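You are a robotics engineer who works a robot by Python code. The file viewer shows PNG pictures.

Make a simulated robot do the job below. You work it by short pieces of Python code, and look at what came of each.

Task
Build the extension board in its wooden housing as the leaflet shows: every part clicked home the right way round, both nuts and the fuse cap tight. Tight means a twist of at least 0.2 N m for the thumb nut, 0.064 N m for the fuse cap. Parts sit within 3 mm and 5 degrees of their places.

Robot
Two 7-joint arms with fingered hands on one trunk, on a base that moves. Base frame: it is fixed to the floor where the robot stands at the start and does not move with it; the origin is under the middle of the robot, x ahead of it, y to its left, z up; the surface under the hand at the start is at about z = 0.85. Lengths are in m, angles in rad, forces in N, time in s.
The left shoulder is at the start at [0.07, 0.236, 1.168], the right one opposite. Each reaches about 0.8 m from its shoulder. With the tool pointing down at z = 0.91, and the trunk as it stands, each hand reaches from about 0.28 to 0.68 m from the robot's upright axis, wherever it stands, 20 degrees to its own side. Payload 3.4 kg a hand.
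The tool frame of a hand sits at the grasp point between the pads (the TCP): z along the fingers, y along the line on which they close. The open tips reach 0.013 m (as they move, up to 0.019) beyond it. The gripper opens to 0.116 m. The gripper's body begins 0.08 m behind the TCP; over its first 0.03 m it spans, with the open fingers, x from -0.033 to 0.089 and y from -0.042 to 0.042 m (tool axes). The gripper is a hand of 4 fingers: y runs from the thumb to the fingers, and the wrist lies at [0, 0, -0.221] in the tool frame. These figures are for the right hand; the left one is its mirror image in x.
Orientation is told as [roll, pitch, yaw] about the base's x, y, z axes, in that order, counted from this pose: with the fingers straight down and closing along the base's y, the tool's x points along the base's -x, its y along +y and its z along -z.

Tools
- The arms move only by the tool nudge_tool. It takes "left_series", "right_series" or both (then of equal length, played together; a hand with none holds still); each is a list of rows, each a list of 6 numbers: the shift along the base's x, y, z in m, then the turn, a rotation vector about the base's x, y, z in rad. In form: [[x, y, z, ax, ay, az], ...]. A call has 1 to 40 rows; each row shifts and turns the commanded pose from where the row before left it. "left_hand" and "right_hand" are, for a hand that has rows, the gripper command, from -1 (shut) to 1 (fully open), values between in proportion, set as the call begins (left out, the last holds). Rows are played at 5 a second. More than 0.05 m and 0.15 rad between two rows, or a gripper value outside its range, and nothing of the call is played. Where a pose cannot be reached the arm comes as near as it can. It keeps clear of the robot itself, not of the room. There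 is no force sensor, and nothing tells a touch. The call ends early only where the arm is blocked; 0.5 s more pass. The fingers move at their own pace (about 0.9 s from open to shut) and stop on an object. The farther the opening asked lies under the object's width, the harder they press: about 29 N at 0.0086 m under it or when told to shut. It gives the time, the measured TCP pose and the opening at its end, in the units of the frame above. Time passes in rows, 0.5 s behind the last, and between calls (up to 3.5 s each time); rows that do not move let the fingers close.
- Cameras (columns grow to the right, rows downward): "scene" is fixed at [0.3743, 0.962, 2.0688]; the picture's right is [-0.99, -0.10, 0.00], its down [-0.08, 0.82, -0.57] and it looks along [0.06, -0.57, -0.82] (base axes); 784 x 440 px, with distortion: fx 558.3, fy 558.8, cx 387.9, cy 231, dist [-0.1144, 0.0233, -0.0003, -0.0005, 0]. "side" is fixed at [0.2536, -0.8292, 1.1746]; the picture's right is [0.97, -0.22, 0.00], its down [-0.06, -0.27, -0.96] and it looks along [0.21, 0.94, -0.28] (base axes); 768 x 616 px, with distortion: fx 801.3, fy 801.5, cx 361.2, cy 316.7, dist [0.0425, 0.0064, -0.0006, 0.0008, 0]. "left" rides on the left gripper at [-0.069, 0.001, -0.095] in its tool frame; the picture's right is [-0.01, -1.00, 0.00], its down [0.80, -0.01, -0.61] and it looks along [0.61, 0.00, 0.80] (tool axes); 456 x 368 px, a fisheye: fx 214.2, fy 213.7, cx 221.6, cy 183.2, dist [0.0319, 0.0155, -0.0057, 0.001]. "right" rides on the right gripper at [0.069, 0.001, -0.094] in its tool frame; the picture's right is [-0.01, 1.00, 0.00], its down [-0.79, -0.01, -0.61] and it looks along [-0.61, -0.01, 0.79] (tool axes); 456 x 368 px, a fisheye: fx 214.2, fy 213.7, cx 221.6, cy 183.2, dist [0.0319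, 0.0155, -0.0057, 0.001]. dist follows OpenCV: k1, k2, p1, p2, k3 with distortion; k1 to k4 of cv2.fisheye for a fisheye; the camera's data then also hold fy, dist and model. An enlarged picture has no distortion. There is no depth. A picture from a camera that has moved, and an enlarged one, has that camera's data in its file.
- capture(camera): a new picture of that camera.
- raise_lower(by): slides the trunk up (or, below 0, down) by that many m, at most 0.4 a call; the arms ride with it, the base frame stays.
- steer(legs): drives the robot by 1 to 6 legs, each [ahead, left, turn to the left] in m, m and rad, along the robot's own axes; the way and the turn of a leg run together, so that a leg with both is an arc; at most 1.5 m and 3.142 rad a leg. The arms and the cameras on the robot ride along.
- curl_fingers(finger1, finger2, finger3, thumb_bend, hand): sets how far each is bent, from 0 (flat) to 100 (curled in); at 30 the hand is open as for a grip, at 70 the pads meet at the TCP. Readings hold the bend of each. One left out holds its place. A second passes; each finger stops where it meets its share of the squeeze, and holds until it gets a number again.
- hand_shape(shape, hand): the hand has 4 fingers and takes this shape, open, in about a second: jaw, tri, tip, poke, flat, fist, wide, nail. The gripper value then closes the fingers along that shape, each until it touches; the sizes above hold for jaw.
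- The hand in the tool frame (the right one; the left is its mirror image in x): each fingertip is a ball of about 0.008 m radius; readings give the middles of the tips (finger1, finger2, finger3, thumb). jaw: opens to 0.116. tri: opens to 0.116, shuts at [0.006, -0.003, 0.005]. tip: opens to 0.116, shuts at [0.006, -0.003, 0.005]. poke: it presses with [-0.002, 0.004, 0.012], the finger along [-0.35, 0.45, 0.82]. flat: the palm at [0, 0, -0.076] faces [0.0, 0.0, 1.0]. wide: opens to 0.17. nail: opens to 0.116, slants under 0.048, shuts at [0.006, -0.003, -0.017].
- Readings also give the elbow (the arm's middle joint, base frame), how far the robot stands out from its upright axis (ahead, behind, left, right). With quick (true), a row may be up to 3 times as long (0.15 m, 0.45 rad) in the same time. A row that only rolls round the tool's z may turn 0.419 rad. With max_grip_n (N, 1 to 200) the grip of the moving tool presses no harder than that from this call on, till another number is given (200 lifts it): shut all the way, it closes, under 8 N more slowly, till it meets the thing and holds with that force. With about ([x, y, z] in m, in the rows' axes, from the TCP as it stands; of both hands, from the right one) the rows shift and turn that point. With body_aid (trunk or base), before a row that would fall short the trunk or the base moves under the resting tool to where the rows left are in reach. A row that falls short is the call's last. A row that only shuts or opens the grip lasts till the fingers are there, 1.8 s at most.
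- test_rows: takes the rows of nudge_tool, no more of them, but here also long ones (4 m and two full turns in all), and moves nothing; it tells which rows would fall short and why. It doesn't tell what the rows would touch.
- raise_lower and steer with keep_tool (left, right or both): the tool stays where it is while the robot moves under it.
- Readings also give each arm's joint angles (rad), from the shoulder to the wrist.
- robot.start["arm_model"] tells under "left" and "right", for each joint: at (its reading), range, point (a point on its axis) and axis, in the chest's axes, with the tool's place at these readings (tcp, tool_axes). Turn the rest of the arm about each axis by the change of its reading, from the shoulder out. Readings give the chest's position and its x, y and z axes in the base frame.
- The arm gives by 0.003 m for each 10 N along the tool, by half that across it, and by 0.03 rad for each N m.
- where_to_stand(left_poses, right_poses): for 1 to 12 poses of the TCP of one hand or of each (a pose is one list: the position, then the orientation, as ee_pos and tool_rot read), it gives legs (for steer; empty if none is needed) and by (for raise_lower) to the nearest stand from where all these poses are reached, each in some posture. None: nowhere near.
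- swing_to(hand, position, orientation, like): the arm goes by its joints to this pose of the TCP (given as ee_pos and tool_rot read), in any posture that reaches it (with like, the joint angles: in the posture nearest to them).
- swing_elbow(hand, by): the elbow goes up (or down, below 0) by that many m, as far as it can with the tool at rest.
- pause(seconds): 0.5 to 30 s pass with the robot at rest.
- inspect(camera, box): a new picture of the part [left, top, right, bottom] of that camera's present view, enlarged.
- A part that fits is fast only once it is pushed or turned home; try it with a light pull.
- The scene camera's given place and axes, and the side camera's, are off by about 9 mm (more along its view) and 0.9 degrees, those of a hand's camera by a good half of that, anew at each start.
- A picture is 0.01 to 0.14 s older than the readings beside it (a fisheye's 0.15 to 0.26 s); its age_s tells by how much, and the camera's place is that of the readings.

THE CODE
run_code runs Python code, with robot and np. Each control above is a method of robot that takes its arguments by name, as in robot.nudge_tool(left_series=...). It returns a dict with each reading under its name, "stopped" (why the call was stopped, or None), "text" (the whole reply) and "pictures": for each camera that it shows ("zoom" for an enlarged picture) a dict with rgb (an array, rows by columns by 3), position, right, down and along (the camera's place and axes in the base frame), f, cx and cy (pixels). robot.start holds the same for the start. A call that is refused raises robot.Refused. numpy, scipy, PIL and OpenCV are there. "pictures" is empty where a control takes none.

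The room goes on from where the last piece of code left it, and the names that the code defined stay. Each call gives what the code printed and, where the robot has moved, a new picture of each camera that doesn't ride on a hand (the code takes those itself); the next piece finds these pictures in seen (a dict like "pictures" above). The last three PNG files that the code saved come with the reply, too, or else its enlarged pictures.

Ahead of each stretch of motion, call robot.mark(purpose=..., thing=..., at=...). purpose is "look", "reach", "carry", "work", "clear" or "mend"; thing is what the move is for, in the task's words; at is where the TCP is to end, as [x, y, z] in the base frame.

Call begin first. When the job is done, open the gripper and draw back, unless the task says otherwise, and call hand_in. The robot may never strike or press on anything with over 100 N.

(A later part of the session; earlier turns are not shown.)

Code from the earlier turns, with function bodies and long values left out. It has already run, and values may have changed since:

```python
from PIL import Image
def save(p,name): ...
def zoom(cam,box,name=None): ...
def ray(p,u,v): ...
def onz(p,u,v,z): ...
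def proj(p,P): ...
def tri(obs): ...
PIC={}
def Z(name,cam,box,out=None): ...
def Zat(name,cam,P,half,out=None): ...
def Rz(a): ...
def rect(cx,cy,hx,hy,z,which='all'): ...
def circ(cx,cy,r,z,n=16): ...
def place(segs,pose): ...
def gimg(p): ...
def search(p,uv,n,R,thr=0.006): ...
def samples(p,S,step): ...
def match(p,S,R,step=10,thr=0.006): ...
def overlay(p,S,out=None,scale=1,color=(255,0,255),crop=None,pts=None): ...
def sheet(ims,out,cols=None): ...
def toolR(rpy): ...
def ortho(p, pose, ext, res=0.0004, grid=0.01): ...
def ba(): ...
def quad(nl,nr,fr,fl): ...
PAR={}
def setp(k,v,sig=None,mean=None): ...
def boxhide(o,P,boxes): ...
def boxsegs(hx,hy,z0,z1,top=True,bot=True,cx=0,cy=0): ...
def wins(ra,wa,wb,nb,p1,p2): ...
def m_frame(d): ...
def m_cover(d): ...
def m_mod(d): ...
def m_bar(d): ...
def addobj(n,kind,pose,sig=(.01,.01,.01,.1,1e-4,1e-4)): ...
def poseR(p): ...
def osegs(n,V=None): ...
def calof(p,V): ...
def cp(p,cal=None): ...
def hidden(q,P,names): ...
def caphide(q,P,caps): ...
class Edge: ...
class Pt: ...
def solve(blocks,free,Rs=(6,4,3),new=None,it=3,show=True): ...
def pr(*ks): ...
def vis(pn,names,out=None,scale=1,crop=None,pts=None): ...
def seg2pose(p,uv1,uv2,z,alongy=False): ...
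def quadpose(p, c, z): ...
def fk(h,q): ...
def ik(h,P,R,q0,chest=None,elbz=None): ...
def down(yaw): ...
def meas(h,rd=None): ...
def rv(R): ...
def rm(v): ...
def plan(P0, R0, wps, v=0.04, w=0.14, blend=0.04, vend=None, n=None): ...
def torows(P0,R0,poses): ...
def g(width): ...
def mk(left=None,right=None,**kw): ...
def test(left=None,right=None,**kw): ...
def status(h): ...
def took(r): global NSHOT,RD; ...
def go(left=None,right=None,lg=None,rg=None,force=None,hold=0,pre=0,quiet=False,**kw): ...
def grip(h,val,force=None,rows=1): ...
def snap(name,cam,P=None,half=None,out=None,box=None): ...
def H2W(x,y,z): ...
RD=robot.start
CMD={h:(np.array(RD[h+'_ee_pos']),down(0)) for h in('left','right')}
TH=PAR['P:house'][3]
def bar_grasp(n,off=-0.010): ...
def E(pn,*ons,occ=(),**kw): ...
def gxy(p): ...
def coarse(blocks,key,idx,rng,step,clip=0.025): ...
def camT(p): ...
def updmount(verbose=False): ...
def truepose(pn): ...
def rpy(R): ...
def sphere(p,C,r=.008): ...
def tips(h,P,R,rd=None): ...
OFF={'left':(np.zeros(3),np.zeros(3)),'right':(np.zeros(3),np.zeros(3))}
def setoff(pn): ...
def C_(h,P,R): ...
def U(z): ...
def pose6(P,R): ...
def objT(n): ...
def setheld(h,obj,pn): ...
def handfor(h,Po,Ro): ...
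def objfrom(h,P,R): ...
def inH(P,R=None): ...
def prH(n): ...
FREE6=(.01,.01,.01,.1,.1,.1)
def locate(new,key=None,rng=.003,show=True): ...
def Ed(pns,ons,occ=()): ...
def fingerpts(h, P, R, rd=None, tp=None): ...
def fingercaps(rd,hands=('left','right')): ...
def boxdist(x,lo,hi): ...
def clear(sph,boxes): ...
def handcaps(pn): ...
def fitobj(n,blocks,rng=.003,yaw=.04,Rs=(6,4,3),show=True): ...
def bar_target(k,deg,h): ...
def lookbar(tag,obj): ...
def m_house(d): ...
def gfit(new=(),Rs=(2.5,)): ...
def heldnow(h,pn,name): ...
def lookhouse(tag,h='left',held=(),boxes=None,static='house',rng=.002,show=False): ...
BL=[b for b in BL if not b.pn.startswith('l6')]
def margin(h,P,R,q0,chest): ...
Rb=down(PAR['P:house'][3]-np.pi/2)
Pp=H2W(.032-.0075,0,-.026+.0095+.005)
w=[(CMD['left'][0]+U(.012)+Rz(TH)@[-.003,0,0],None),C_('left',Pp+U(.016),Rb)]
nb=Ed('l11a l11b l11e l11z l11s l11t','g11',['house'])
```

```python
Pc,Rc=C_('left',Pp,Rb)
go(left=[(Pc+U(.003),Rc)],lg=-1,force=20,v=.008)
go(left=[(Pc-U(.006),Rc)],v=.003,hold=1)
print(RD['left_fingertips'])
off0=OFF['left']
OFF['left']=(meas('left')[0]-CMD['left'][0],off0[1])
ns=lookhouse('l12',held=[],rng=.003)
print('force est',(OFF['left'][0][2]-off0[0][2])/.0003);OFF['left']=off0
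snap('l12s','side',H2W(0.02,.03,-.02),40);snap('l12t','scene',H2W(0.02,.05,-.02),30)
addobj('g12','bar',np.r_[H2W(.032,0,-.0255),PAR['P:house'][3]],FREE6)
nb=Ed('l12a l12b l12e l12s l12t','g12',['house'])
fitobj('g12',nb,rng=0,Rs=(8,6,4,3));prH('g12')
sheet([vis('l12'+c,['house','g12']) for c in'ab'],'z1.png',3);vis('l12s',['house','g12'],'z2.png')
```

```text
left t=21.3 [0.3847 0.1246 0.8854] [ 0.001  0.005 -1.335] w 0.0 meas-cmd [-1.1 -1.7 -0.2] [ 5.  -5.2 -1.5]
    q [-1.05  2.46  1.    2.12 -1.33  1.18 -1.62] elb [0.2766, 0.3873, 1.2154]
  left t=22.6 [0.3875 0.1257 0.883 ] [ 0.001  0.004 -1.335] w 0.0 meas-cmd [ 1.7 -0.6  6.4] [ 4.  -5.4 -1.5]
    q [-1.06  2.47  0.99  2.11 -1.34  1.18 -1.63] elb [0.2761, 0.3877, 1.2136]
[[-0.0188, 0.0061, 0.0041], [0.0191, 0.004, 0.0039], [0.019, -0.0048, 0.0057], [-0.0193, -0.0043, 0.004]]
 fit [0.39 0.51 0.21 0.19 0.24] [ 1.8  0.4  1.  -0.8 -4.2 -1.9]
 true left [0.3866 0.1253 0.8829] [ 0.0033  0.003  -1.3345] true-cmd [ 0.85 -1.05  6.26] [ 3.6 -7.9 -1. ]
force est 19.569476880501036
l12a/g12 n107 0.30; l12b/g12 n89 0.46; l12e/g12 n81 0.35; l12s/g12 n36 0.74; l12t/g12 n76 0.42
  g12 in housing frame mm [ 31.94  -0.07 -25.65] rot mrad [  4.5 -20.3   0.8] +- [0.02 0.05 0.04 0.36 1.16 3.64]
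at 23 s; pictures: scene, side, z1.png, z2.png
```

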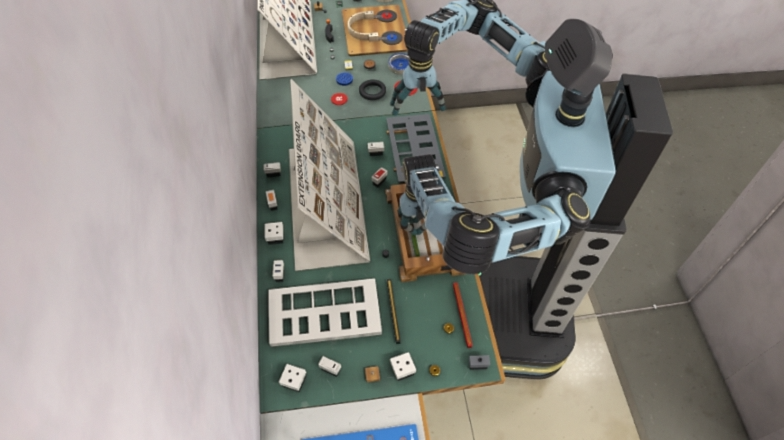

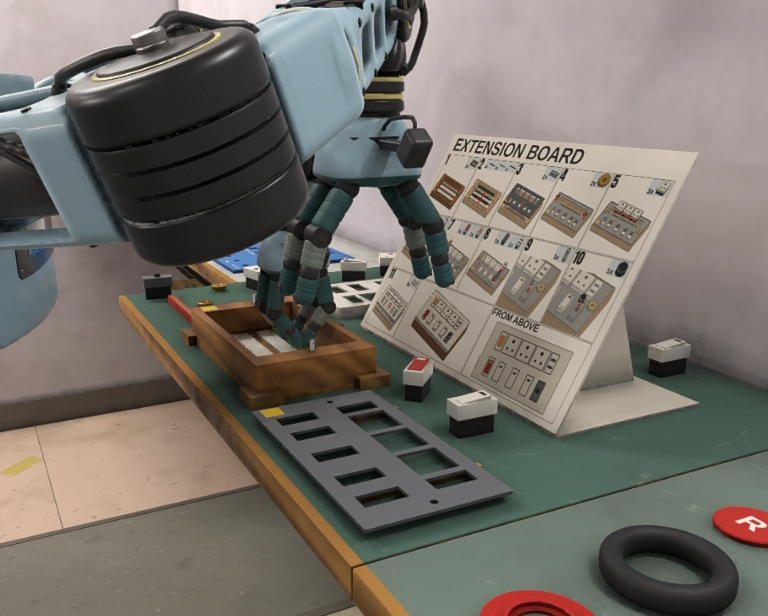

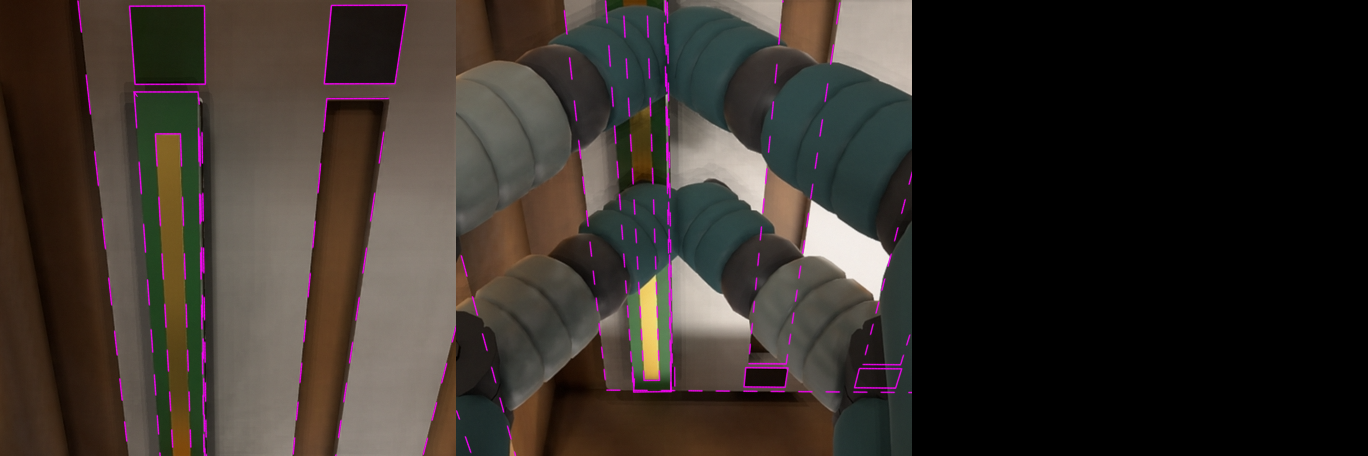

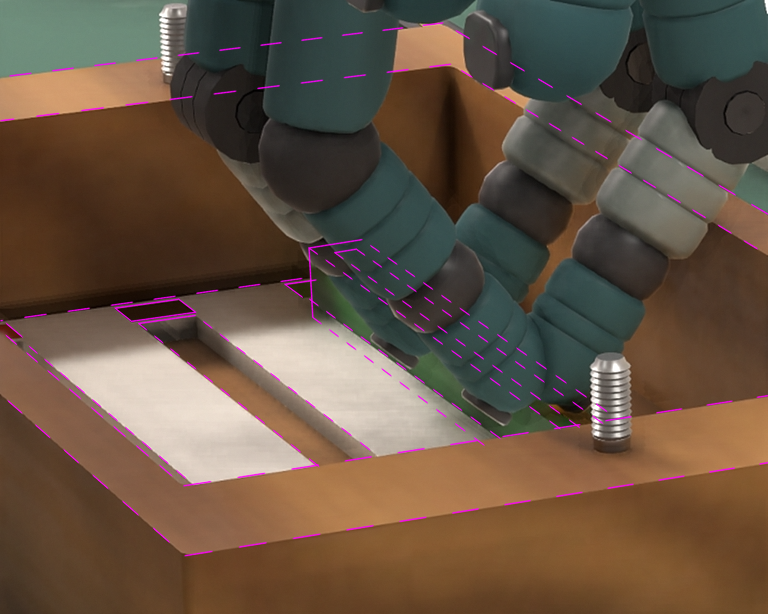

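```python
robot.mark(purpose='clear',thing='green bar',at=(Pp+U(.06)).tolist())
go(left=[(Pc+U(.06),Rc)],v=.025)
ns=lookhouse('l13',held=[],rng=.003,boxes=[[160,0,290,130],[160,100,285,235],[50,0,200,150],[250,0,400,150]])
snap('l13s','side',H2W(0.02,.03,-.02),40);snap('l13t','scene',H2W(0.02,.0,-.02),40)
addobj('g13','bar',np.r_[H2W(.032,0,-.0255),PAR['P:house'][3]],FREE6)
nb=Ed('l13a l13b l13s l13t','g13',['house'])
fitobj('g13',nb,rng=0,Rs=(8,6,4,3));prH('g13')
vis('l13s',['house','g13'],'z2.png')
def sim(h,q,wps,chest=None,start=None,show=True):
    P0,R0=start or meas(h);worst=0
    for Pp_,Rr in plan(P0,R0,wps,v=.025,w=.15):
        q,e,pts,_=ik(h,Pp_,Rr,q,chest);worst=max(worst,e)
    if show: print('  sim',q.round(2),round(worst,4),pts[3].round(3))
    return q
Pr,Rr=bar_grasp('red');Pr=Pr+U(.05)
for cz in(1.117,1.17,1.2):
    ch=np.r_[0.002,0,cz,.004]
    q=sim('left',np.array(RD['left_joint angles']),[(Pr,Rr)],ch)
    for ez in(cz-.08,cz-.12,cz-.16):
        q2,e,pts,_=ik('left',Pr,Rr,np.array([-.5,1.1,.3,2.3,-1.9,1.7,-2.4]),ch,ez);print(cz,round(ez,2),q2.round(2),round(e,4),pts[3].round(3))
        sim('left',q2,[(H2W(-.03,0,.05),Rb)],ch,(Pr,Rr))
```

```text
left t=24.3 [0.3857 0.1251 0.9426] [-0.008  0.005 -1.335] w 0.0 meas-cmd [-0.1 -1.2  0. ] [ 2.8  3.6 -1.5]
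    q [-0.93  2.44  1.06  2.1  -1.18  1.3  -1.68] elb [0.261, 0.3925, 1.2383]
 fit [0.16 0.23 0.09 0.23] [ 0.9  0.9  1.2  1.5 -0.5 -1.5]
 true left [0.3855 0.1258 0.9433] [-0.0068  0.0042 -1.3341] true-cmd [-0.33 -0.59  0.74] [ 2.3  2.2 -0.6]
l13a/g13 n127 0.31; l13b/g13 n122 0.24; l13s/g13 n160 0.67; l13t/g13 n104 0.43
  g13 in housing frame mm [ 31.93  -0.02 -25.76] rot mrad [-2.1 14.9  0.4] +- [0.03 0.1  0.04 0.58 0.96 4.15]
  sim [-1.15  1.21  1.29  2.51 -1.54  1.76 -2.3 ] 0.0131 [0.006 0.5   1.082]
1.117 1.04 [-1.15  1.21  1.29  2.51 -1.54  1.76 -2.3 ] 0.0131 [0.006 0.5   1.082]
  sim [-1.15  2.36  1.34  2.28 -1.3   1.44 -1.47] 0.018 [0.265 0.409 1.199]
1.117 1.0 [-0.96  1.18  1.12  2.51 -1.57  1.83 -2.3 ] 0.0131 [0.01  0.498 1.062]
  sim [-1.15  2.36  1.34  2.28 -1.3   1.44 -1.47] 0.018 [0.265 0.409 1.199]
1.117 0.96 [-0.59  1.08  0.83  2.51 -1.66  2.01 -2.3 ] 0.0131 [0.022 0.485 1.015]
  sim [-1.15  2.36  1.34  2.28 -1.3   1.44 -1.47] 0.018 [0.265 0.409 1.199]
  sim [-1.15  1.17  1.06  2.51 -1.74  1.63 -2.32] 0.0116 [-0.002  0.496  1.124]
1.17 1.09 [-1.15  1.17  1.06  2.51 -1.74  1.63 -2.32] 0.0115 [-0.002  0.496  1.124]
  sim [-1.15  2.4   1.15  2.29 -1.42  1.28 -1.44] 0.0178 [0.273 0.4   1.25 ]
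1.17 1.05 [-0.87  1.09  0.83  2.51 -1.81  1.77 -2.35] 0.0115 [-0.003  0.486  1.086]
  sim [-1.15  2.4   1.15  2.29 -1.42  1.28 -1.44] 0.0178 [0.273 0.4   1.25 ]
1.17 1.01 [-0.6   0.93  0.64  2.51 -1.92  1.96 -2.41] 0.0115 [0.002 0.463 1.034]
  sim [-1.15  2.4   1.15  2.29 -1.42  1.28 -1.44] 0.0178 [0.273 0.4   1.25 ]
  sim [-1.15  1.15  0.93  2.51 -1.87  1.56 -2.32] 0.0055 [-0.007  0.494  1.149]
1.2 1.12 [-1.06  1.12  0.85  2.51 -1.89  1.6  -2.34] 0.0053 [-0.009  0.49   1.136]
  sim [-1.15  2.45  1.04  2.29 -1.48  1.18 -1.42] 0.0123 [0.28  0.391 1.28 ]
1.2 1.08 [-0.81  0.99  0.67  2.51 -1.97  1.76 -2.4 ] 0.0053 [-0.014  0.473  1.091]
  sim [-1.15  2.45  1.04  2.29 -1.48  1.18 -1.42] 0.0123 [0.28  0.391 1.28 ]
1.2 1.04 [-0.63  0.84  0.57  2.51 -2.07  1.91 -2.47] 0.0053 [-0.014  0.449  1.049]
  sim [-1.15  2.45  1.04  2.29 -1.48  1.18 -1.42] 0.0123 [0.28  0.391 1.28 ]
at 24 s; pictures: scene, side, z2.png
```

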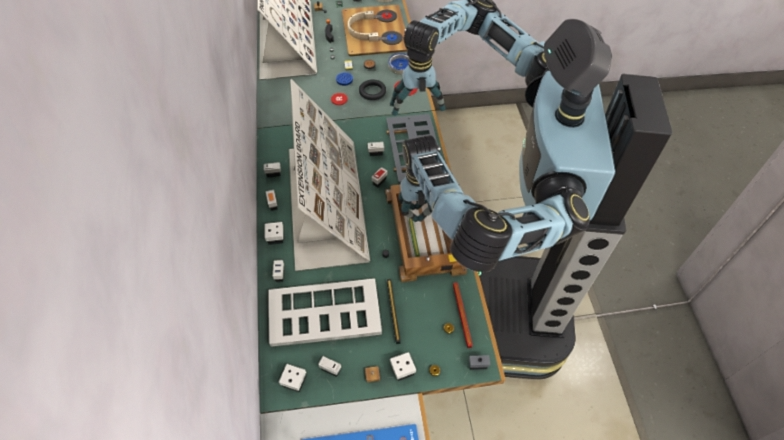

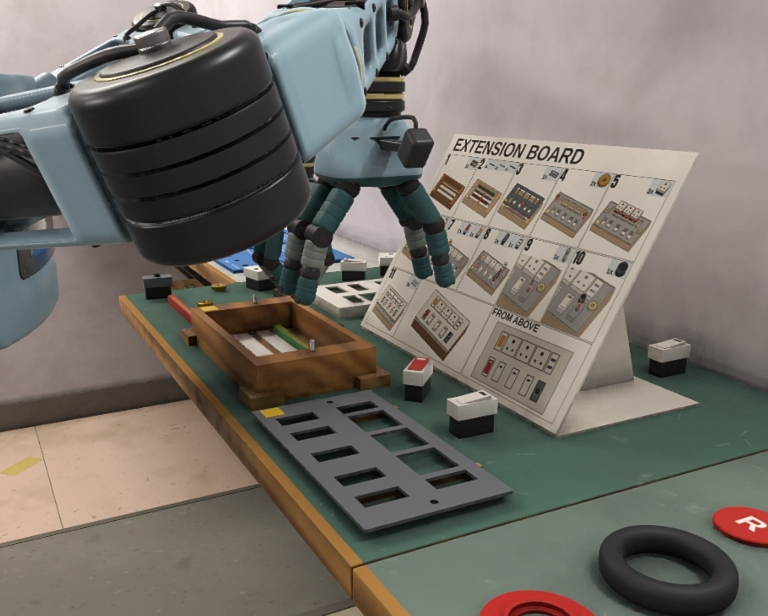

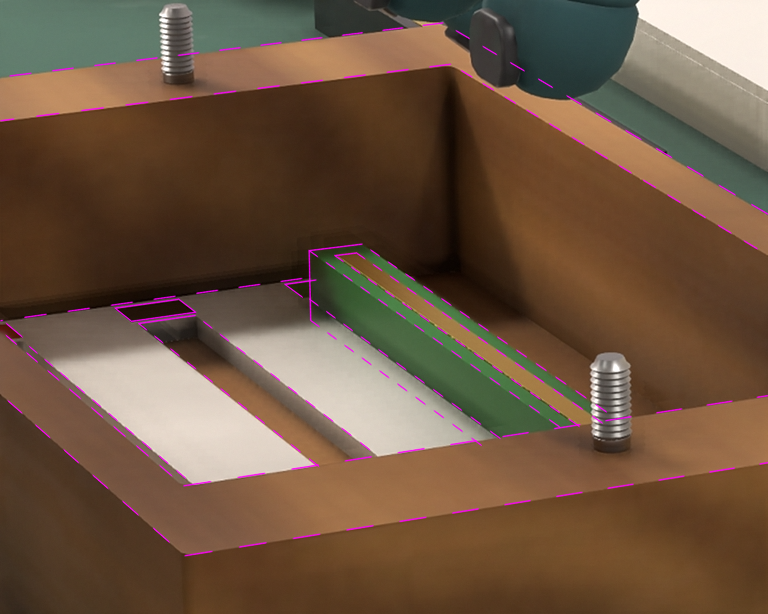

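```python
TH=PAR['P:house'][3]
Pr,Rr=bar_grasp('red');Pr=Pr+U(.05)
Ph=meas('left')
for back in(0,.04):
  for cz in(1.17,1.21):
    ch=np.r_[-back*np.cos(TH),-back*np.sin(TH),cz,TH];print('back',back,'cz',cz)
    for ez in(cz-.08,cz-.13):
        q2,e,pts,_=ik('left',Pr,Rr,np.array([-.2,1.1,.1,2.3,-1.9,1.7,-2.2]),ch,ez);print(' ',round(ez,2),q2.round(2),round(e,4),pts[3].round(3))
        q3=sim('left',q2,[(H2W(-.03,0,.05),Rb)],ch,(Pr,Rr))
```

```text
back 0 cz 1.17
  1.09 [ 0.28  1.25 -0.34  2.38 -1.82  1.76 -2.26] 0.0 [0.001 0.506 1.088]
  sim [ 1.03  0.36 -1.1   2.06 -1.93  2.01 -1.65] 0.0 [0.221 0.37  1.047]
  1.04 [ 0.16  1.06 -0.17  2.38 -1.93  1.93 -2.31] 0.0 [0.003 0.486 1.04 ]
  sim [ 1.03  0.36 -1.1   2.06 -1.93  2.01 -1.65] 0.0 [0.221 0.37  1.047]
back 0 cz 1.21
  1.13 [ 0.24  1.27 -0.45  2.35 -1.91  1.64 -2.27] 0.0 [-0.004  0.505  1.127]
  sim [ 0.87  0.35 -1.08  2.04 -2.1   2.01 -1.74] 0.0 [0.2   0.362 1.051]
  1.08 [ 0.07  1.08 -0.23  2.35 -2.02  1.8  -2.34] 0.0 [-0.009  0.485  1.08 ]
  sim [ 0.87  0.35 -1.08  2.04 -2.1   2.01 -1.74] 0.0 [0.2   0.362 1.051]
back 0.04 cz 1.17
  1.09 [ 0.58  1.19 -0.61  2.22 -1.82  1.76 -2.3 ] 0.0 [-0.005  0.495  1.086]
  sim [ 1.04  0.33 -1.06  1.91 -1.98  2.01 -1.79] 0.0 [0.187 0.354 1.048]
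  1.04 [ 0.38  1.02 -0.35  2.22 -1.95  1.93 -2.36] 0.0 [-0.003  0.474  1.039]
  sim [ 1.04  0.33 -1.06  1.91 -1.98  2.01 -1.79] 0.0 [0.187 0.354 1.048]
back 0.04 cz 1.21
  1.13 [ 0.56  1.21 -0.72  2.19 -1.9   1.64 -2.31] 0.0 [-0.01   0.495  1.125]
  sim [ 0.91  0.32 -1.05  1.9  -2.12  1.98 -1.85] 0.0 [0.17  0.347 1.058]
  1.08 [ 0.31  1.04 -0.42  2.19 -2.02  1.8  -2.38] 0.0 [-0.014  0.475  1.079]
  sim [ 0.88  0.31 -1.02  1.9  -2.15  2.01 -1.87] 0.0 [0.168 0.343 1.052]
at 24 s; pictures: none, as the robot has not moved
```

```python
robot.mark(purpose='reach',thing='red bar',at=bar_grasp('red')[0].tolist())
r=robot.steer(legs=[[0,0,float(TH-.004)]],keep_tool='right');took(r);print(r['text'])
r=robot.raise_lower(by=0.07);took(r);print(r['text'])
for h in('left','right'): CMD[h]=meas(h);OFF[h]=(np.zeros(3),np.zeros(3))
def jpath(h,q0,q1,n=11):
    c=np.array(RD['chest position']);y=RD['robot x, y, heading'][2]
    for u in np.linspace(0,1,n):
        p,R,pts,_=fk(h,q0+(q1-q0)*u);print('  ',round(u,1),(Rz(y)@p+c).round(3),rpy(Rz(y)@R).round(2),(Rz(y)@pts[3]+c).round(2))
q2,e,pts,_=ik('left',Pr,Rr,np.array([.2,1.1,-.3,2.3,-1.9,1.7,-2.2]),None,1.08);print(q2,e)
jpath('left',np.array(RD['left_joint angles']),q2)
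```

```text
time: 26.8
left_ee_pos: [0.3473, 0.2094, 0.9427]
left_tool_rot: [-0.006, 0.005, -1.102]
left_width: 0.0
left_shape: jaw
left_bend: [71.0, 72.0, 71.0, 70.0]
left_fingertips: [[-0.0188, 0.0061, 0.0041], [0.0183, 0.0051, 0.0041], [0.019, -0.0048, 0.0057], [-0.0193, -0.0043, 0.004]]
left_joint angles: [-0.935, 2.442, 1.065, 2.101, -1.178, 1.295, -1.686]
left_elbow: [0.1624, 0.4425, 1.237]
right_ee_pos: [0.4073, -0.1792, 1.0202]
right_tool_rot: [0.0, -0.002, 1.809]
right_width: 0.1161
right_shape: jaw
right_bend: [30.0, 30.0, 30.0, 30.0]
right_fingertips: [[0.0188, 0.0657, 0.0048], [-0.0187, 0.0656, 0.005], [-0.0187, -0.0662, 0.0049], [0.0191, -0.0654, 0.0055]]
right_joint angles: [1.682, 1.279, -1.241, 2.21, 1.868, -1.894, -2.164]
right_elbow: [0.2807, -0.4386, 1.1378]
trunk travel left (down, up): [-0.623, 0.317]
robot x, y, heading: [0.002, 0.0037, 0.234]
stands out: [0.44, 0.263, 0.464, 0.559]
chest position: [0.002, 0.0006, 1.1161]
chest axes: [[0.9733, 0.2296, -0.0022], [-0.2296, 0.9733, 0.0006], [0.0023, -0.0001, 1.0]]
time: 28.2
left_ee_pos: [0.3469, 0.211, 1.0126]
left_tool_rot: [-0.008, 0.008, -1.105]
left_width: 0.0
left_shape: jaw
left_bend: [71.0, 72.0, 71.0, 70.0]
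left_fingertips: [[-0.0188, 0.0061, 0.0041], [0.0183, 0.0051, 0.0041], [0.019, -0.0048, 0.0057], [-0.0193, -0.0043, 0.004]]
left_joint angles: [-0.937, 2.443, 1.065, 2.1, -1.18, 1.295, -1.684]
left_elbow: [0.1637, 0.4399, 1.3081]
right_ee_pos: [0.4085, -0.1805, 1.0893]
right_tool_rot: [0.0, -0.002, 1.809]
right_width: 0.1161
right_shape: jaw
right_bend: [30.0, 30.0, 30.0, 30.0]
right_fingertips: [[0.0188, 0.0657, 0.0048], [-0.0187, 0.0656, 0.005], [-0.0187, -0.0662, 0.0049], [0.0191, -0.0654, 0.0055]]
right_joint angles: [1.681, 1.281, -1.241, 2.21, 1.866, -1.895, -2.164]
right_elbow: [0.2794, -0.4377, 1.2067]
trunk travel left (down, up): [-0.693, 0.247]
robot x, y, heading: [0.002, 0.0037, 0.232]
stands out: [0.44, 0.263, 0.464, 0.559]
chest position: [0.0024, -0.001, 1.1863]
chest axes: [[0.9734, 0.2292, -0.0022], [-0.2292, 0.9734, 0.0006], [0.0023, -0.0001, 1.0]]
[ 0.1138  1.1753 -0.2161  2.3786 -1.9093  1.7902 -2.2959] 1.3370345675866515e-07
   0.0 [0.345 0.208 1.014] [-0.    0.01 -1.1 ] [0.16 0.44 1.31]
   0.1 [0.346 0.274 1.018] [ 0.06  0.07 -1.05] [0.13 0.46 1.31]
   0.2 [0.336 0.33  1.019] [ 0.1   0.11 -1.  ] [0.09 0.48 1.31]
   0.3 [0.319 0.375 1.016] [ 0.12  0.14 -0.96] [0.06 0.49 1.29]
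   0.4 [0.299 0.407 1.008] [ 0.11  0.15 -0.94] [0.03 0.5  1.27]
   0.5 [0.279 0.425 0.994] [ 0.09  0.16 -0.95] [0.01 0.51 1.25]
   0.6 [0.263 0.43  0.976] [ 0.06  0.14 -0.97] [-0.01  0.51  1.22]
   0.7 [0.252 0.424 0.957] [ 0.03  0.12 -1.03] [-0.02  0.52  1.18]
   0.8 [0.248 0.407 0.939] [ 0.01  0.08 -1.1 ] [-0.02  0.51  1.15]
   0.9 [0.25  0.381 0.925] [-0.01  0.04 -1.21] [-0.02  0.51  1.11]
   1.0 [0.257 0.348 0.916] [-0.    0.   -1.33] [-0.    0.5   1.08]
at 28 s; pictures: scene, side
```

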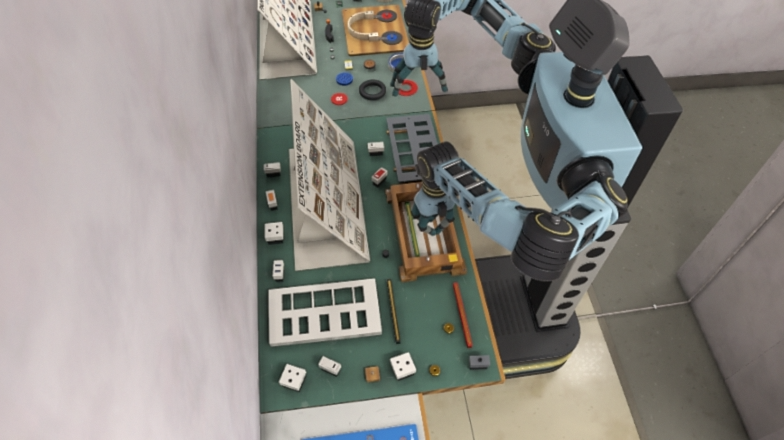

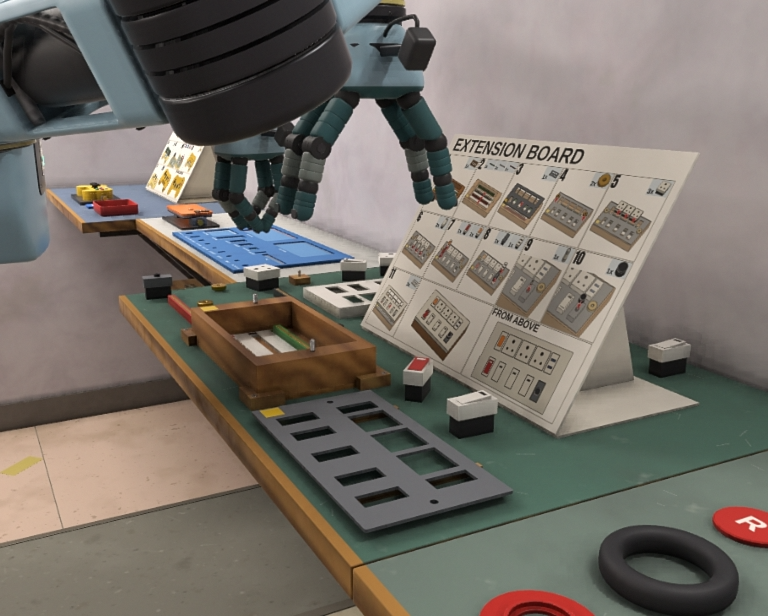

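```python
def swing(h,P,R,like):
    r=robot.swing_to(hand=h,position=[float(x) for x in P],orientation=[float(x) for x in rpy(R)],like=[float(x) for x in like]);took(r)
    CMD[h]=(np.array(P),R);OFF[h]=(np.zeros(3),np.zeros(3));status(h);print('    q',np.round(r[h+'_joint angles'],2),'elb',r[h+'_elbow'])
    for k in r:
        if k not in robot.start and 'allow a turn' not in k: print('NOTE',k,r[k])
Pg,Rg=bar_grasp('red');Pg[2]=0.8626-0.0015+0.005
swing('left',Pg+U(.06),Rg,q2)
ns=lookhouse('l14',boxes=[[160,0,290,130],[160,100,285,235],[40,10,190,160],[20,100,150,230]],static='red black cover',rng=.003)
sheet([vis(n,['red','black','cover','house']) for n in ns],'z1.png',2)
```

```text
left t=30.5 [0.2568 0.3482 0.9256] [ 0.001  0.004 -1.326] w 0.0 meas-cmd [-0.3  0.1 -0.5] [ 4.1 -0.   3.5]
    q [-0.5   1.89  0.28  2.4  -1.56  1.21 -2.18] elb [0.0247, 0.511, 1.2577]
 fit [0.26 0.34 0.28 0.06 0.34 0.05] [-1.   1.4  0.2 -7.8  0.9 -2. ]
 true left [0.2569 0.3488 0.9267] [ 0.0012  0.01   -1.3239] true-cmd [-0.23  0.72  0.57] [10.   1.2  5.6]
at 31 s; pictures: scene, side, z1.png
```

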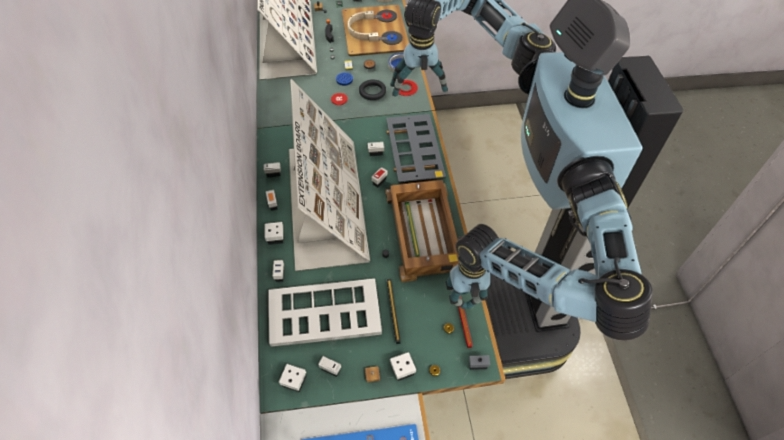

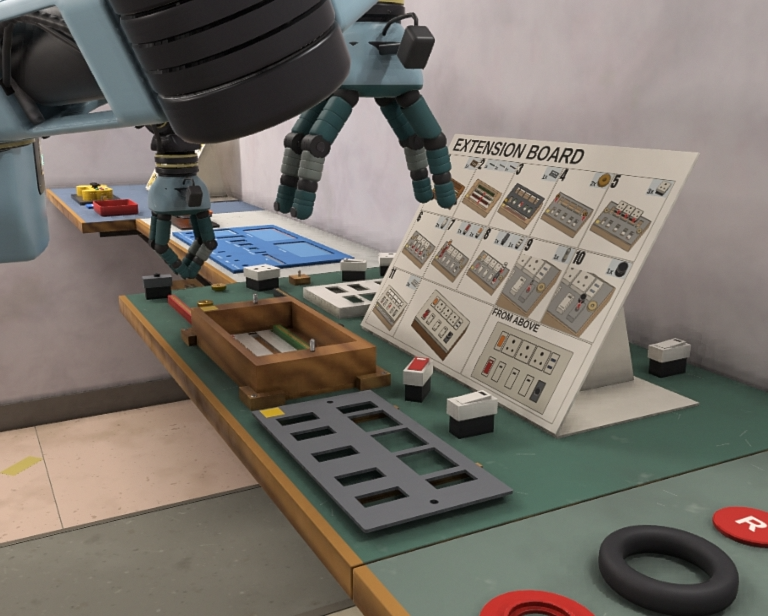

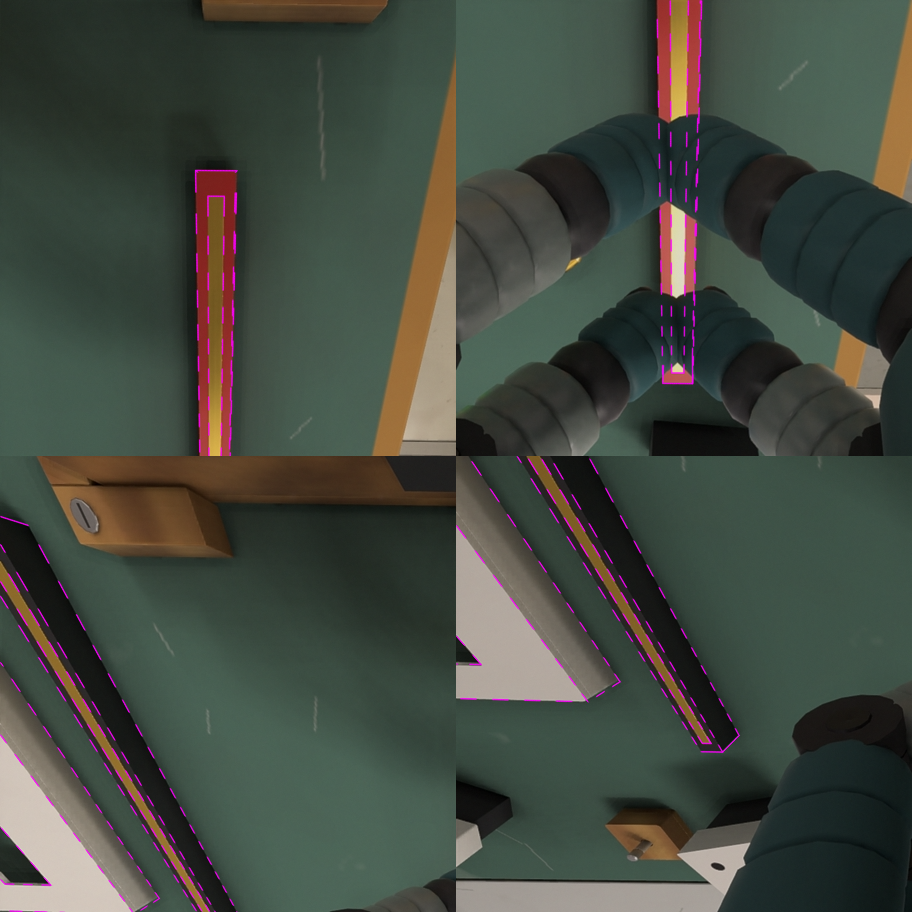

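```python
go(left=[C_('left',Pg,Rg)],lg=g(.024),v=.025)
ns=lookhouse('l15',boxes=[[160,0,290,130],[160,130,285,265],[30,30,170,170]],static='red black',rng=.002)
Pt_,Rt=truepose('l15a');print('err',(Pt_-Pg)*1000,rv(Rt@Rg.T)*1000)
Ph=H2W(-.03,-.01,.06);Rh=Rz(TH)@rm([0,np.radians(12),0])@Rz(-TH)@Rb
q3,e,pts,_=ik('left',Ph,Rh,np.array([1.4,.6,-1.5,2.1,-1.7,1.6,-1.5]),None,1.16);print(q3,e,pts[3])
qa,e,pts,_=ik('left',Pg+U(.08),Rg,np.array(RD['left_joint angles']));jpath('left',qa,q3)
```

```text
left t=32.0 [0.2565 0.347  0.8651] [-0.001 -0.007 -1.336] w 0.0236 meas-cmd [-0.8 -0.3 -0.4] [ 2.9  0.5 -0.9]
    q [-0.76  2.    0.29  2.34 -1.7   0.99 -2.11] elb [0.0595, 0.508, 1.2542]
 fit [0.23 0.2  0.41] [ 0.6  0.4  0.4 -0.9 -0.4 -1.3]
 true left [0.2572 0.3464 0.8659] [-0.001  -0.0063 -1.3348] true-cmd [-0.16 -0.94  0.35] [3.6 0.7 0.3]
err [ 0.0705 -1.6601 -0.2236] [-6.3682 -0.5247 -5.278 ]
[ 1.4531  0.4248 -1.5051  1.8738 -1.4576  1.6419 -1.6806] 1.3119752124670223e-07 [0.2468 0.3883 1.1597]
   0.0 [0.257 0.348 0.946] [-0.    0.   -1.33] [0.01 0.51 1.25]
   0.1 [0.261 0.361 0.944] [-0.02 -0.09 -1.14] [-0.01  0.52  1.22]
   0.2 [0.268 0.356 0.938] [-0.07 -0.19 -1.  ] [-0.02  0.52  1.18]
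   0.3 [0.28  0.336 0.931] [-0.15 -0.28 -0.9 ] [-0.02  0.51  1.15]
   0.4 [0.296 0.303 0.928] [-0.24 -0.35 -0.85] [0.01 0.51 1.11]
   0.5 [0.312 0.261 0.93 ] [-0.33 -0.4  -0.85] [0.04 0.5  1.09]
   0.6 [0.325 0.215 0.937] [-0.38 -0.41 -0.91] [0.08 0.49 1.07]
   0.7 [0.332 0.172 0.945] [-0.39 -0.38 -1.01] [0.13 0.47 1.08]
   0.8 [0.333 0.135 0.952] [-0.36 -0.3  -1.13] [0.18 0.45 1.09]
   0.9 [0.333 0.111 0.954] [-0.3  -0.18 -1.25] [0.22 0.42 1.12]
   1.0 [0.335 0.104 0.954] [-0.21 -0.   -1.33] [0.25 0.39 1.16]
at 32 s; pictures: scene, side, 194_zoom.png, 195_zoom.png, 196_zoom.png
```

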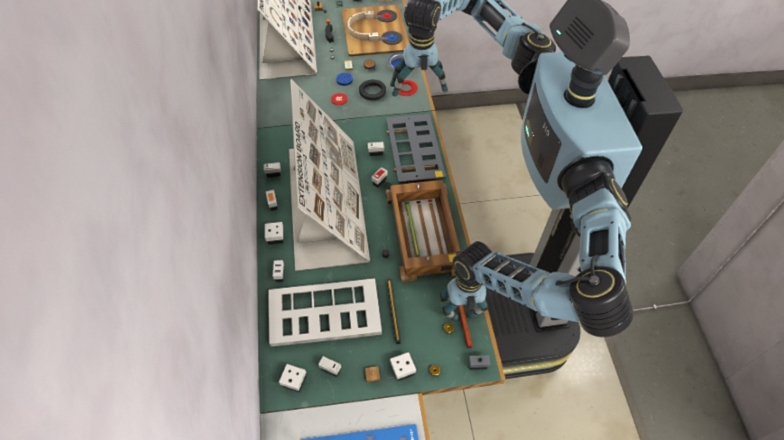

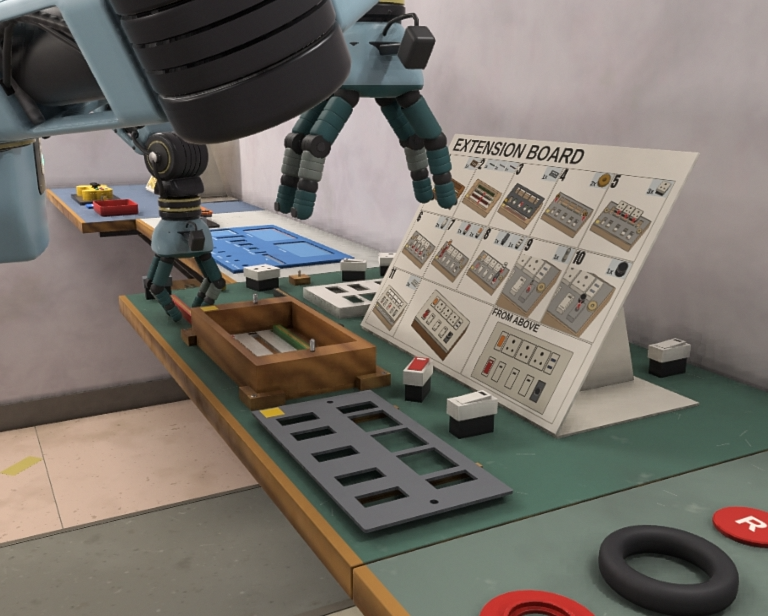

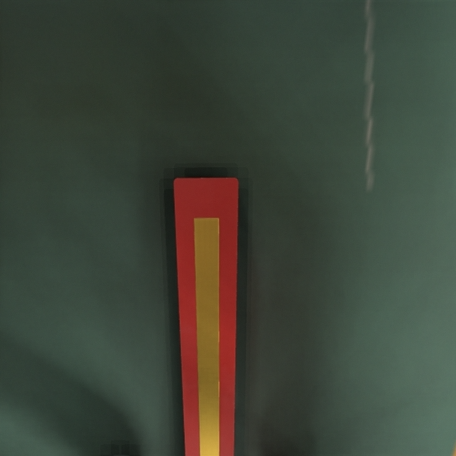

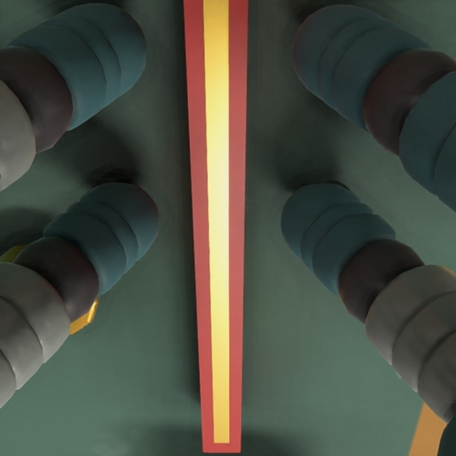

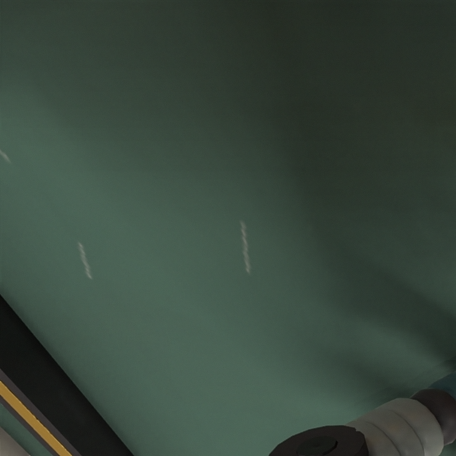

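```python
grip('left',-1,force=15);print(RD['left_fingertips'])
robot.mark(purpose='carry',thing='red bar',at=H2W(-.03,-.01,-.02).tolist())
go(left=[(CMD['left'][0]+U(.13),None)],v=.04)
def blank(): Image.fromarray(np.zeros((8,8,3),'uint8')).save('z0.png')
ns=lookhouse('l16',boxes=[[160,0,290,130],[160,130,285,265],[40,20,190,170],[90,0,350,90]],static='black cover house',rng=.003)
snap('l16s','side',truepose('l16a')[0]+[0.01,-.03,0],45)
addobj('r16','bar',pose6(*objfrom('left',*truepose('l16a'))),FREE6)
nb=Ed('l16a l16b l16s','r16');fitobj('r16',nb);BL+=nb;gfit(nb);setoff('l16a');setheld('left','r16','l16a')
sheet([vis(n,['r16','house']) for n in['l16a','l16b']]+[vis('l16s',['r16'],crop=(156,80,612,536))],'z2.png',3)
Ph=H2W(-.03,-.01,.10)
q3,e,pts,_=ik('left',Ph,Rh,np.array([1.4,.6,-1.5,2.1,-1.7,1.6,-1.5]),None,1.18);print(q3,e,pts[3]);jpath('left',np.array(RD['left_joint angles']),q3,6)
```

```text
left t=33.4 [0.2566 0.3471 0.8651] [-0.001 -0.007 -1.336] w 0.0067 meas-cmd [-0.7 -0.2 -0.4] [ 2.9  0.5 -0.9]
[[-0.0187, 0.0113, 0.004], [0.0189, 0.0112, 0.0045], [0.0191, -0.0104, 0.0046], [-0.019, -0.0092, 0.0033]]
  left t=35.1 [0.2592 0.3454 0.995 ] [-0.002 -0.009 -1.336] w 0.0064 meas-cmd [ 1.9 -1.9 -0.5] [ 0.7  1.  -0.9]
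    q [-0.28  1.85  0.34  2.4  -1.35  1.4  -2.24] elb [0.0034, 0.5096, 1.2603]
 fit [0.17 0.19 0.11 0.35 0.21 0.1  0.18] [ 0.4 -1.3  1.5 -0.3 -0.5 -1. ]
 true left [0.2586 0.3458 0.9934] [-0.0014 -0.0104 -1.3344] true-cmd [ 1.23 -1.56 -2.15] [-0.5  0.2  0.6]
l16a/r16 n70 0.39; l16b/r16 n204 0.48; l16s/r16 n52 0.36
 true left [0.2586 0.3459 0.994 ] [-0.0036 -0.01   -1.3354] true-cmd [ 1.28 -1.48 -1.51] [-0.6  2.4 -0.4]
 in hand [11.45  0.42  1.32] [   -2.3     7.3 -1586.5]
[ 1.5269  0.4175 -1.4544  1.8694 -1.3684  1.6977 -1.6645] 1.3692550254865234e-07 [0.2485 0.3874 1.1796]
   0.0 [0.256 0.345 0.997] [ 0.   -0.01 -1.33] [0.   0.51 1.26]
   0.2 [0.272 0.348 0.989] [-0.07 -0.23 -1.03] [-0.02  0.52  1.19]
   0.4 [0.302 0.298 0.982] [-0.24 -0.41 -0.91] [0.01 0.51 1.12]
   0.6 [0.329 0.217 0.988] [-0.37 -0.45 -0.97] [0.09 0.49 1.09]
   0.8 [0.335 0.139 0.998] [-0.35 -0.32 -1.16] [0.18 0.45 1.11]
   1.0 [0.336 0.103 0.994] [-0.21 -0.   -1.33] [0.25 0.39 1.18]
at 35 s; pictures: scene, side, z2.png
```

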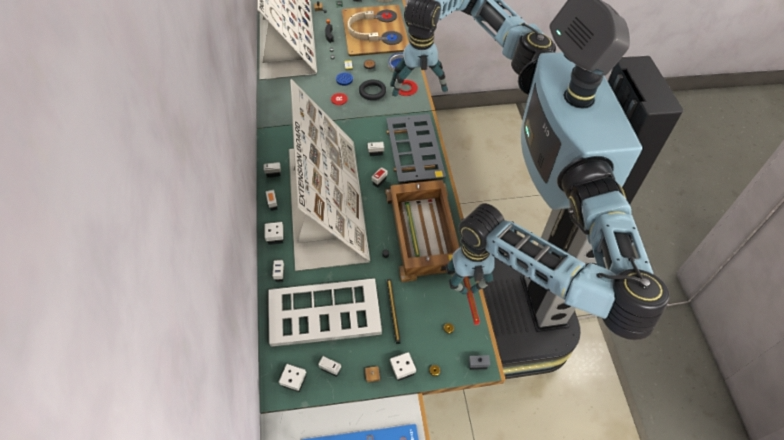

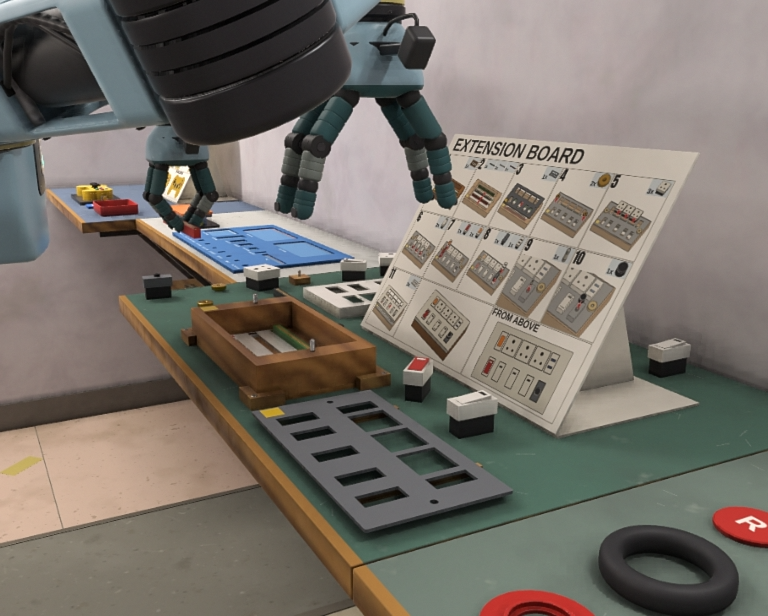

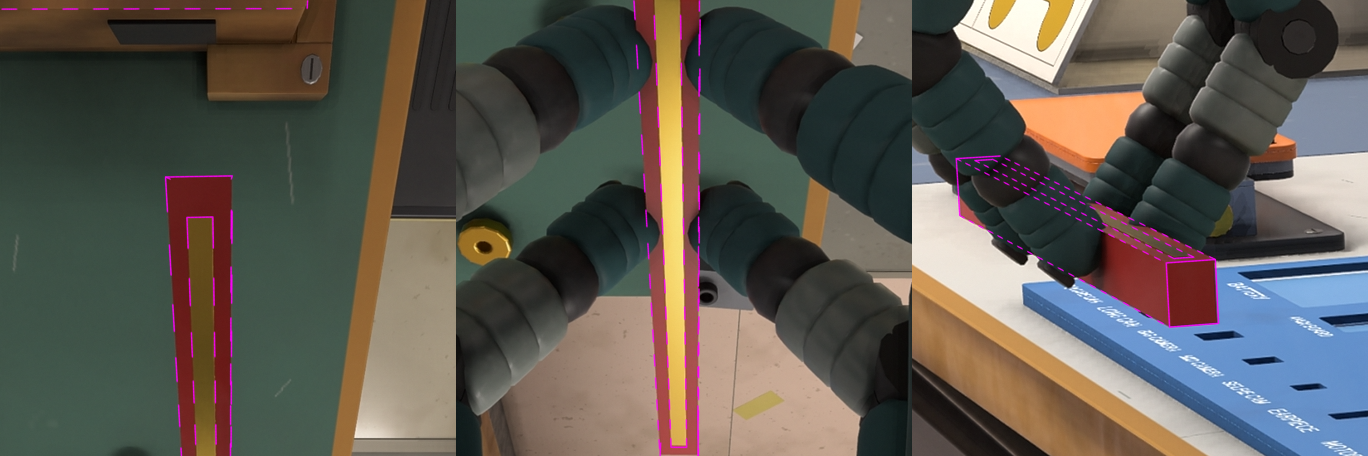

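```python
P,R=handfor('left',*bar_target(-1,12,.007))
swing('left',np.r_[P[:2],.99],R,q3)
ns=lookhouse('l17',held=['r16x'] if 0 else [],boxes=[[160,0,290,130],[130,80,300,250],[60,20,190,150],[250,20,380,150]],rng=.003)
sheet([vis(n,['house']) for n in ns[:2]],'z2.png',2)
```

```text
Traceback (most recent call last):
  File "code44", line 2, in <module>
    swing('left',np.r_[P[:2],.99],R,q3)
    ~~~~~^^^^^^^^^^^^^^^^^^^^^^^^^^^^^^
  File "code41", line 2, in swing
    r=robot.swing_to(hand=h,position=[float(x) for x in P],orientation=[float(x) for x in rpy(R)],like=[float(x) for x in like]);took(r)
Refused: it found no way there; nothing moved
at 35 s; pictures: scene, side
```

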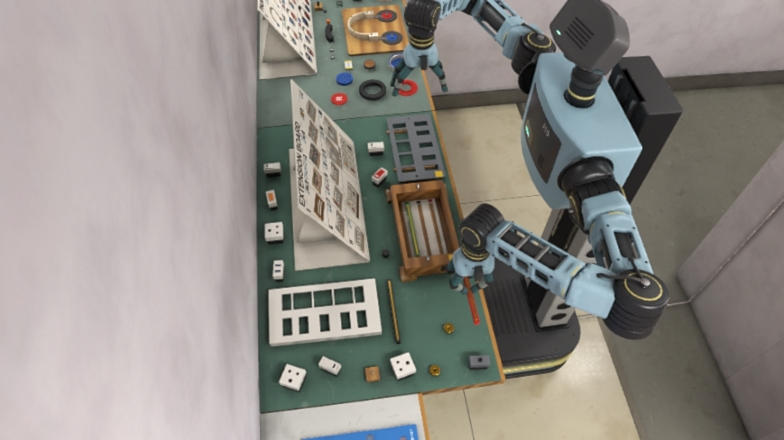

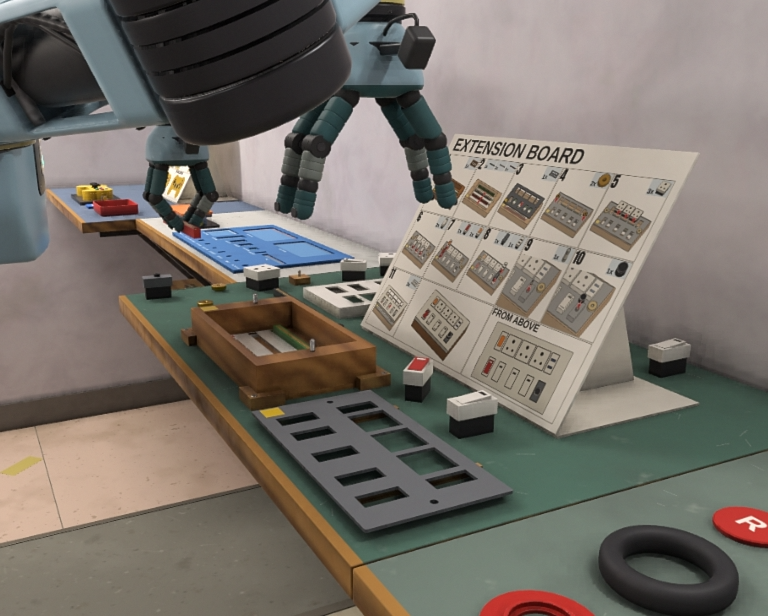

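```python
test(left=[(np.r_[P[:2],.96],R),(P,None)])
q=sim('left',np.array(RD['left_joint angles']),[(np.r_[P[:2],.96],R),(P,None)])
for ez in(1.10,1.14,1.18,1.22,1.26,1.3):
    q3,e,pts,_=ik('left',np.r_[P[:2],.99],R,np.array([1.4,.6,-1.5,2.1,-1.7,1.6,-1.5]),None,ez);print(ez,q3.round(2),round(e,4),pts[3].round(3))
print('self motion here')
for ez in(1.26,1.23,1.2,1.18,1.16,1.13,1.1):
    for s in([-.3,1.85,.34,2.4,-1.35,1.4,-2.24],[.2,1.1,-.3,2.3,-1.9,1.7,-2.2]):
        q3,e,pts,_=ik('left',*meas('left'),np.array(s),None,ez);print(ez,q3.round(2),round(e,4),pts[3].round(3))
blank()
```

```text
11 rows: left hand would fall short: row 7, 8, 9, 10 (row 7: joint 1, 2 at its end (1 is at the shoulder); short by 0.029 m and 0.017 rad; another posture of the arm reaches the last pose; with body_aid the robot looks for a place from which the rows are in reach)
left fingertips at the last pose, as now bent (base frame): [[0.35, 0.086, 0.876], [0.342, 0.123, 0.875], [0.322, 0.118, 0.88], [0.331, 0.081, 0.88]]
  sim [-1.15  2.57  0.95  2.12 -1.24  0.98 -1.84] 0.0903 [0.205 0.423 1.271]
1.1 [ 1.2   0.33 -1.14  1.87 -1.62  1.97 -1.66] 0.0 [0.245 0.366 1.102]
1.14 [ 1.36  0.39 -1.3   1.87 -1.49  1.82 -1.66] 0.0 [0.248 0.38  1.141]
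1.18 [ 1.53  0.42 -1.47  1.87 -1.38  1.68 -1.68] 0.0 [0.249 0.387 1.18 ]
1.22 [ 1.7   0.42 -1.64  1.87 -1.26  1.55 -1.71] 0.0 [0.246 0.387 1.219]
1.26 [ 1.86  0.4  -1.8   1.87 -1.14  1.41 -1.76] 0.0 [0.242 0.381 1.257]
1.3 [ 2.03  0.35 -1.97  1.87 -1.    1.28 -1.84] 0.0 [0.235 0.366 1.296]
self motion here
1.26 [-0.32  1.85  0.38  2.38 -1.35  1.4  -2.25] 0.0 [0.004 0.509 1.26 ]
1.26 [ 2.64  1.37 -2.57  2.38 -1.4   1.48 -2.23] 0.0 [0.005 0.515 1.236]
1.23 [-0.54  1.76  0.62  2.38 -1.4   1.5  -2.23] 0.0 [0.005 0.515 1.233]
1.23 [ 1.64  1.46 -1.53  2.38 -1.48  1.63 -2.21] 0.0 [0.008 0.519 1.193]
1.2 [-0.89  1.7   0.99  2.38 -1.44  1.57 -2.22] 0.0 [0.006 0.518 1.213]
1.2 [ 1.22  1.45 -1.09  2.38 -1.5   1.68 -2.21] 0.0 [0.01  0.519 1.179]
1.18 [-1.15  1.69  1.25  2.38 -1.46  1.6  -2.22] 0.0 [0.007 0.519 1.203]
1.18 [ 0.97  1.42 -0.84  2.38 -1.52  1.72 -2.21] 0.0 [0.011 0.519 1.169]
1.16 [-1.15  1.69  1.25  2.38 -1.46  1.6  -2.22] 0.0 [0.007 0.519 1.203]
1.16 [ 0.76  1.38 -0.62  2.38 -1.54  1.77 -2.2 ] 0.0 [0.014 0.517 1.155]
1.13 [-1.15  1.69  1.25  2.38 -1.46  1.6  -2.22] 0.0 [0.007 0.519 1.203]
1.13 [ 0.55  1.29 -0.38  2.38 -1.59  1.86 -2.2 ] 0.0 [0.019 0.513 1.129]
1.1 [-1.15  1.69  1.25  2.38 -1.46  1.6  -2.22] 0.0 [0.007 0.519 1.203]
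1.1 [ 0.44  1.18 -0.24  2.38 -1.65  1.97 -2.21] 0.0 [0.025 0.505 1.1  ]
at 35 s; pictures: scene, side, z0.png
```

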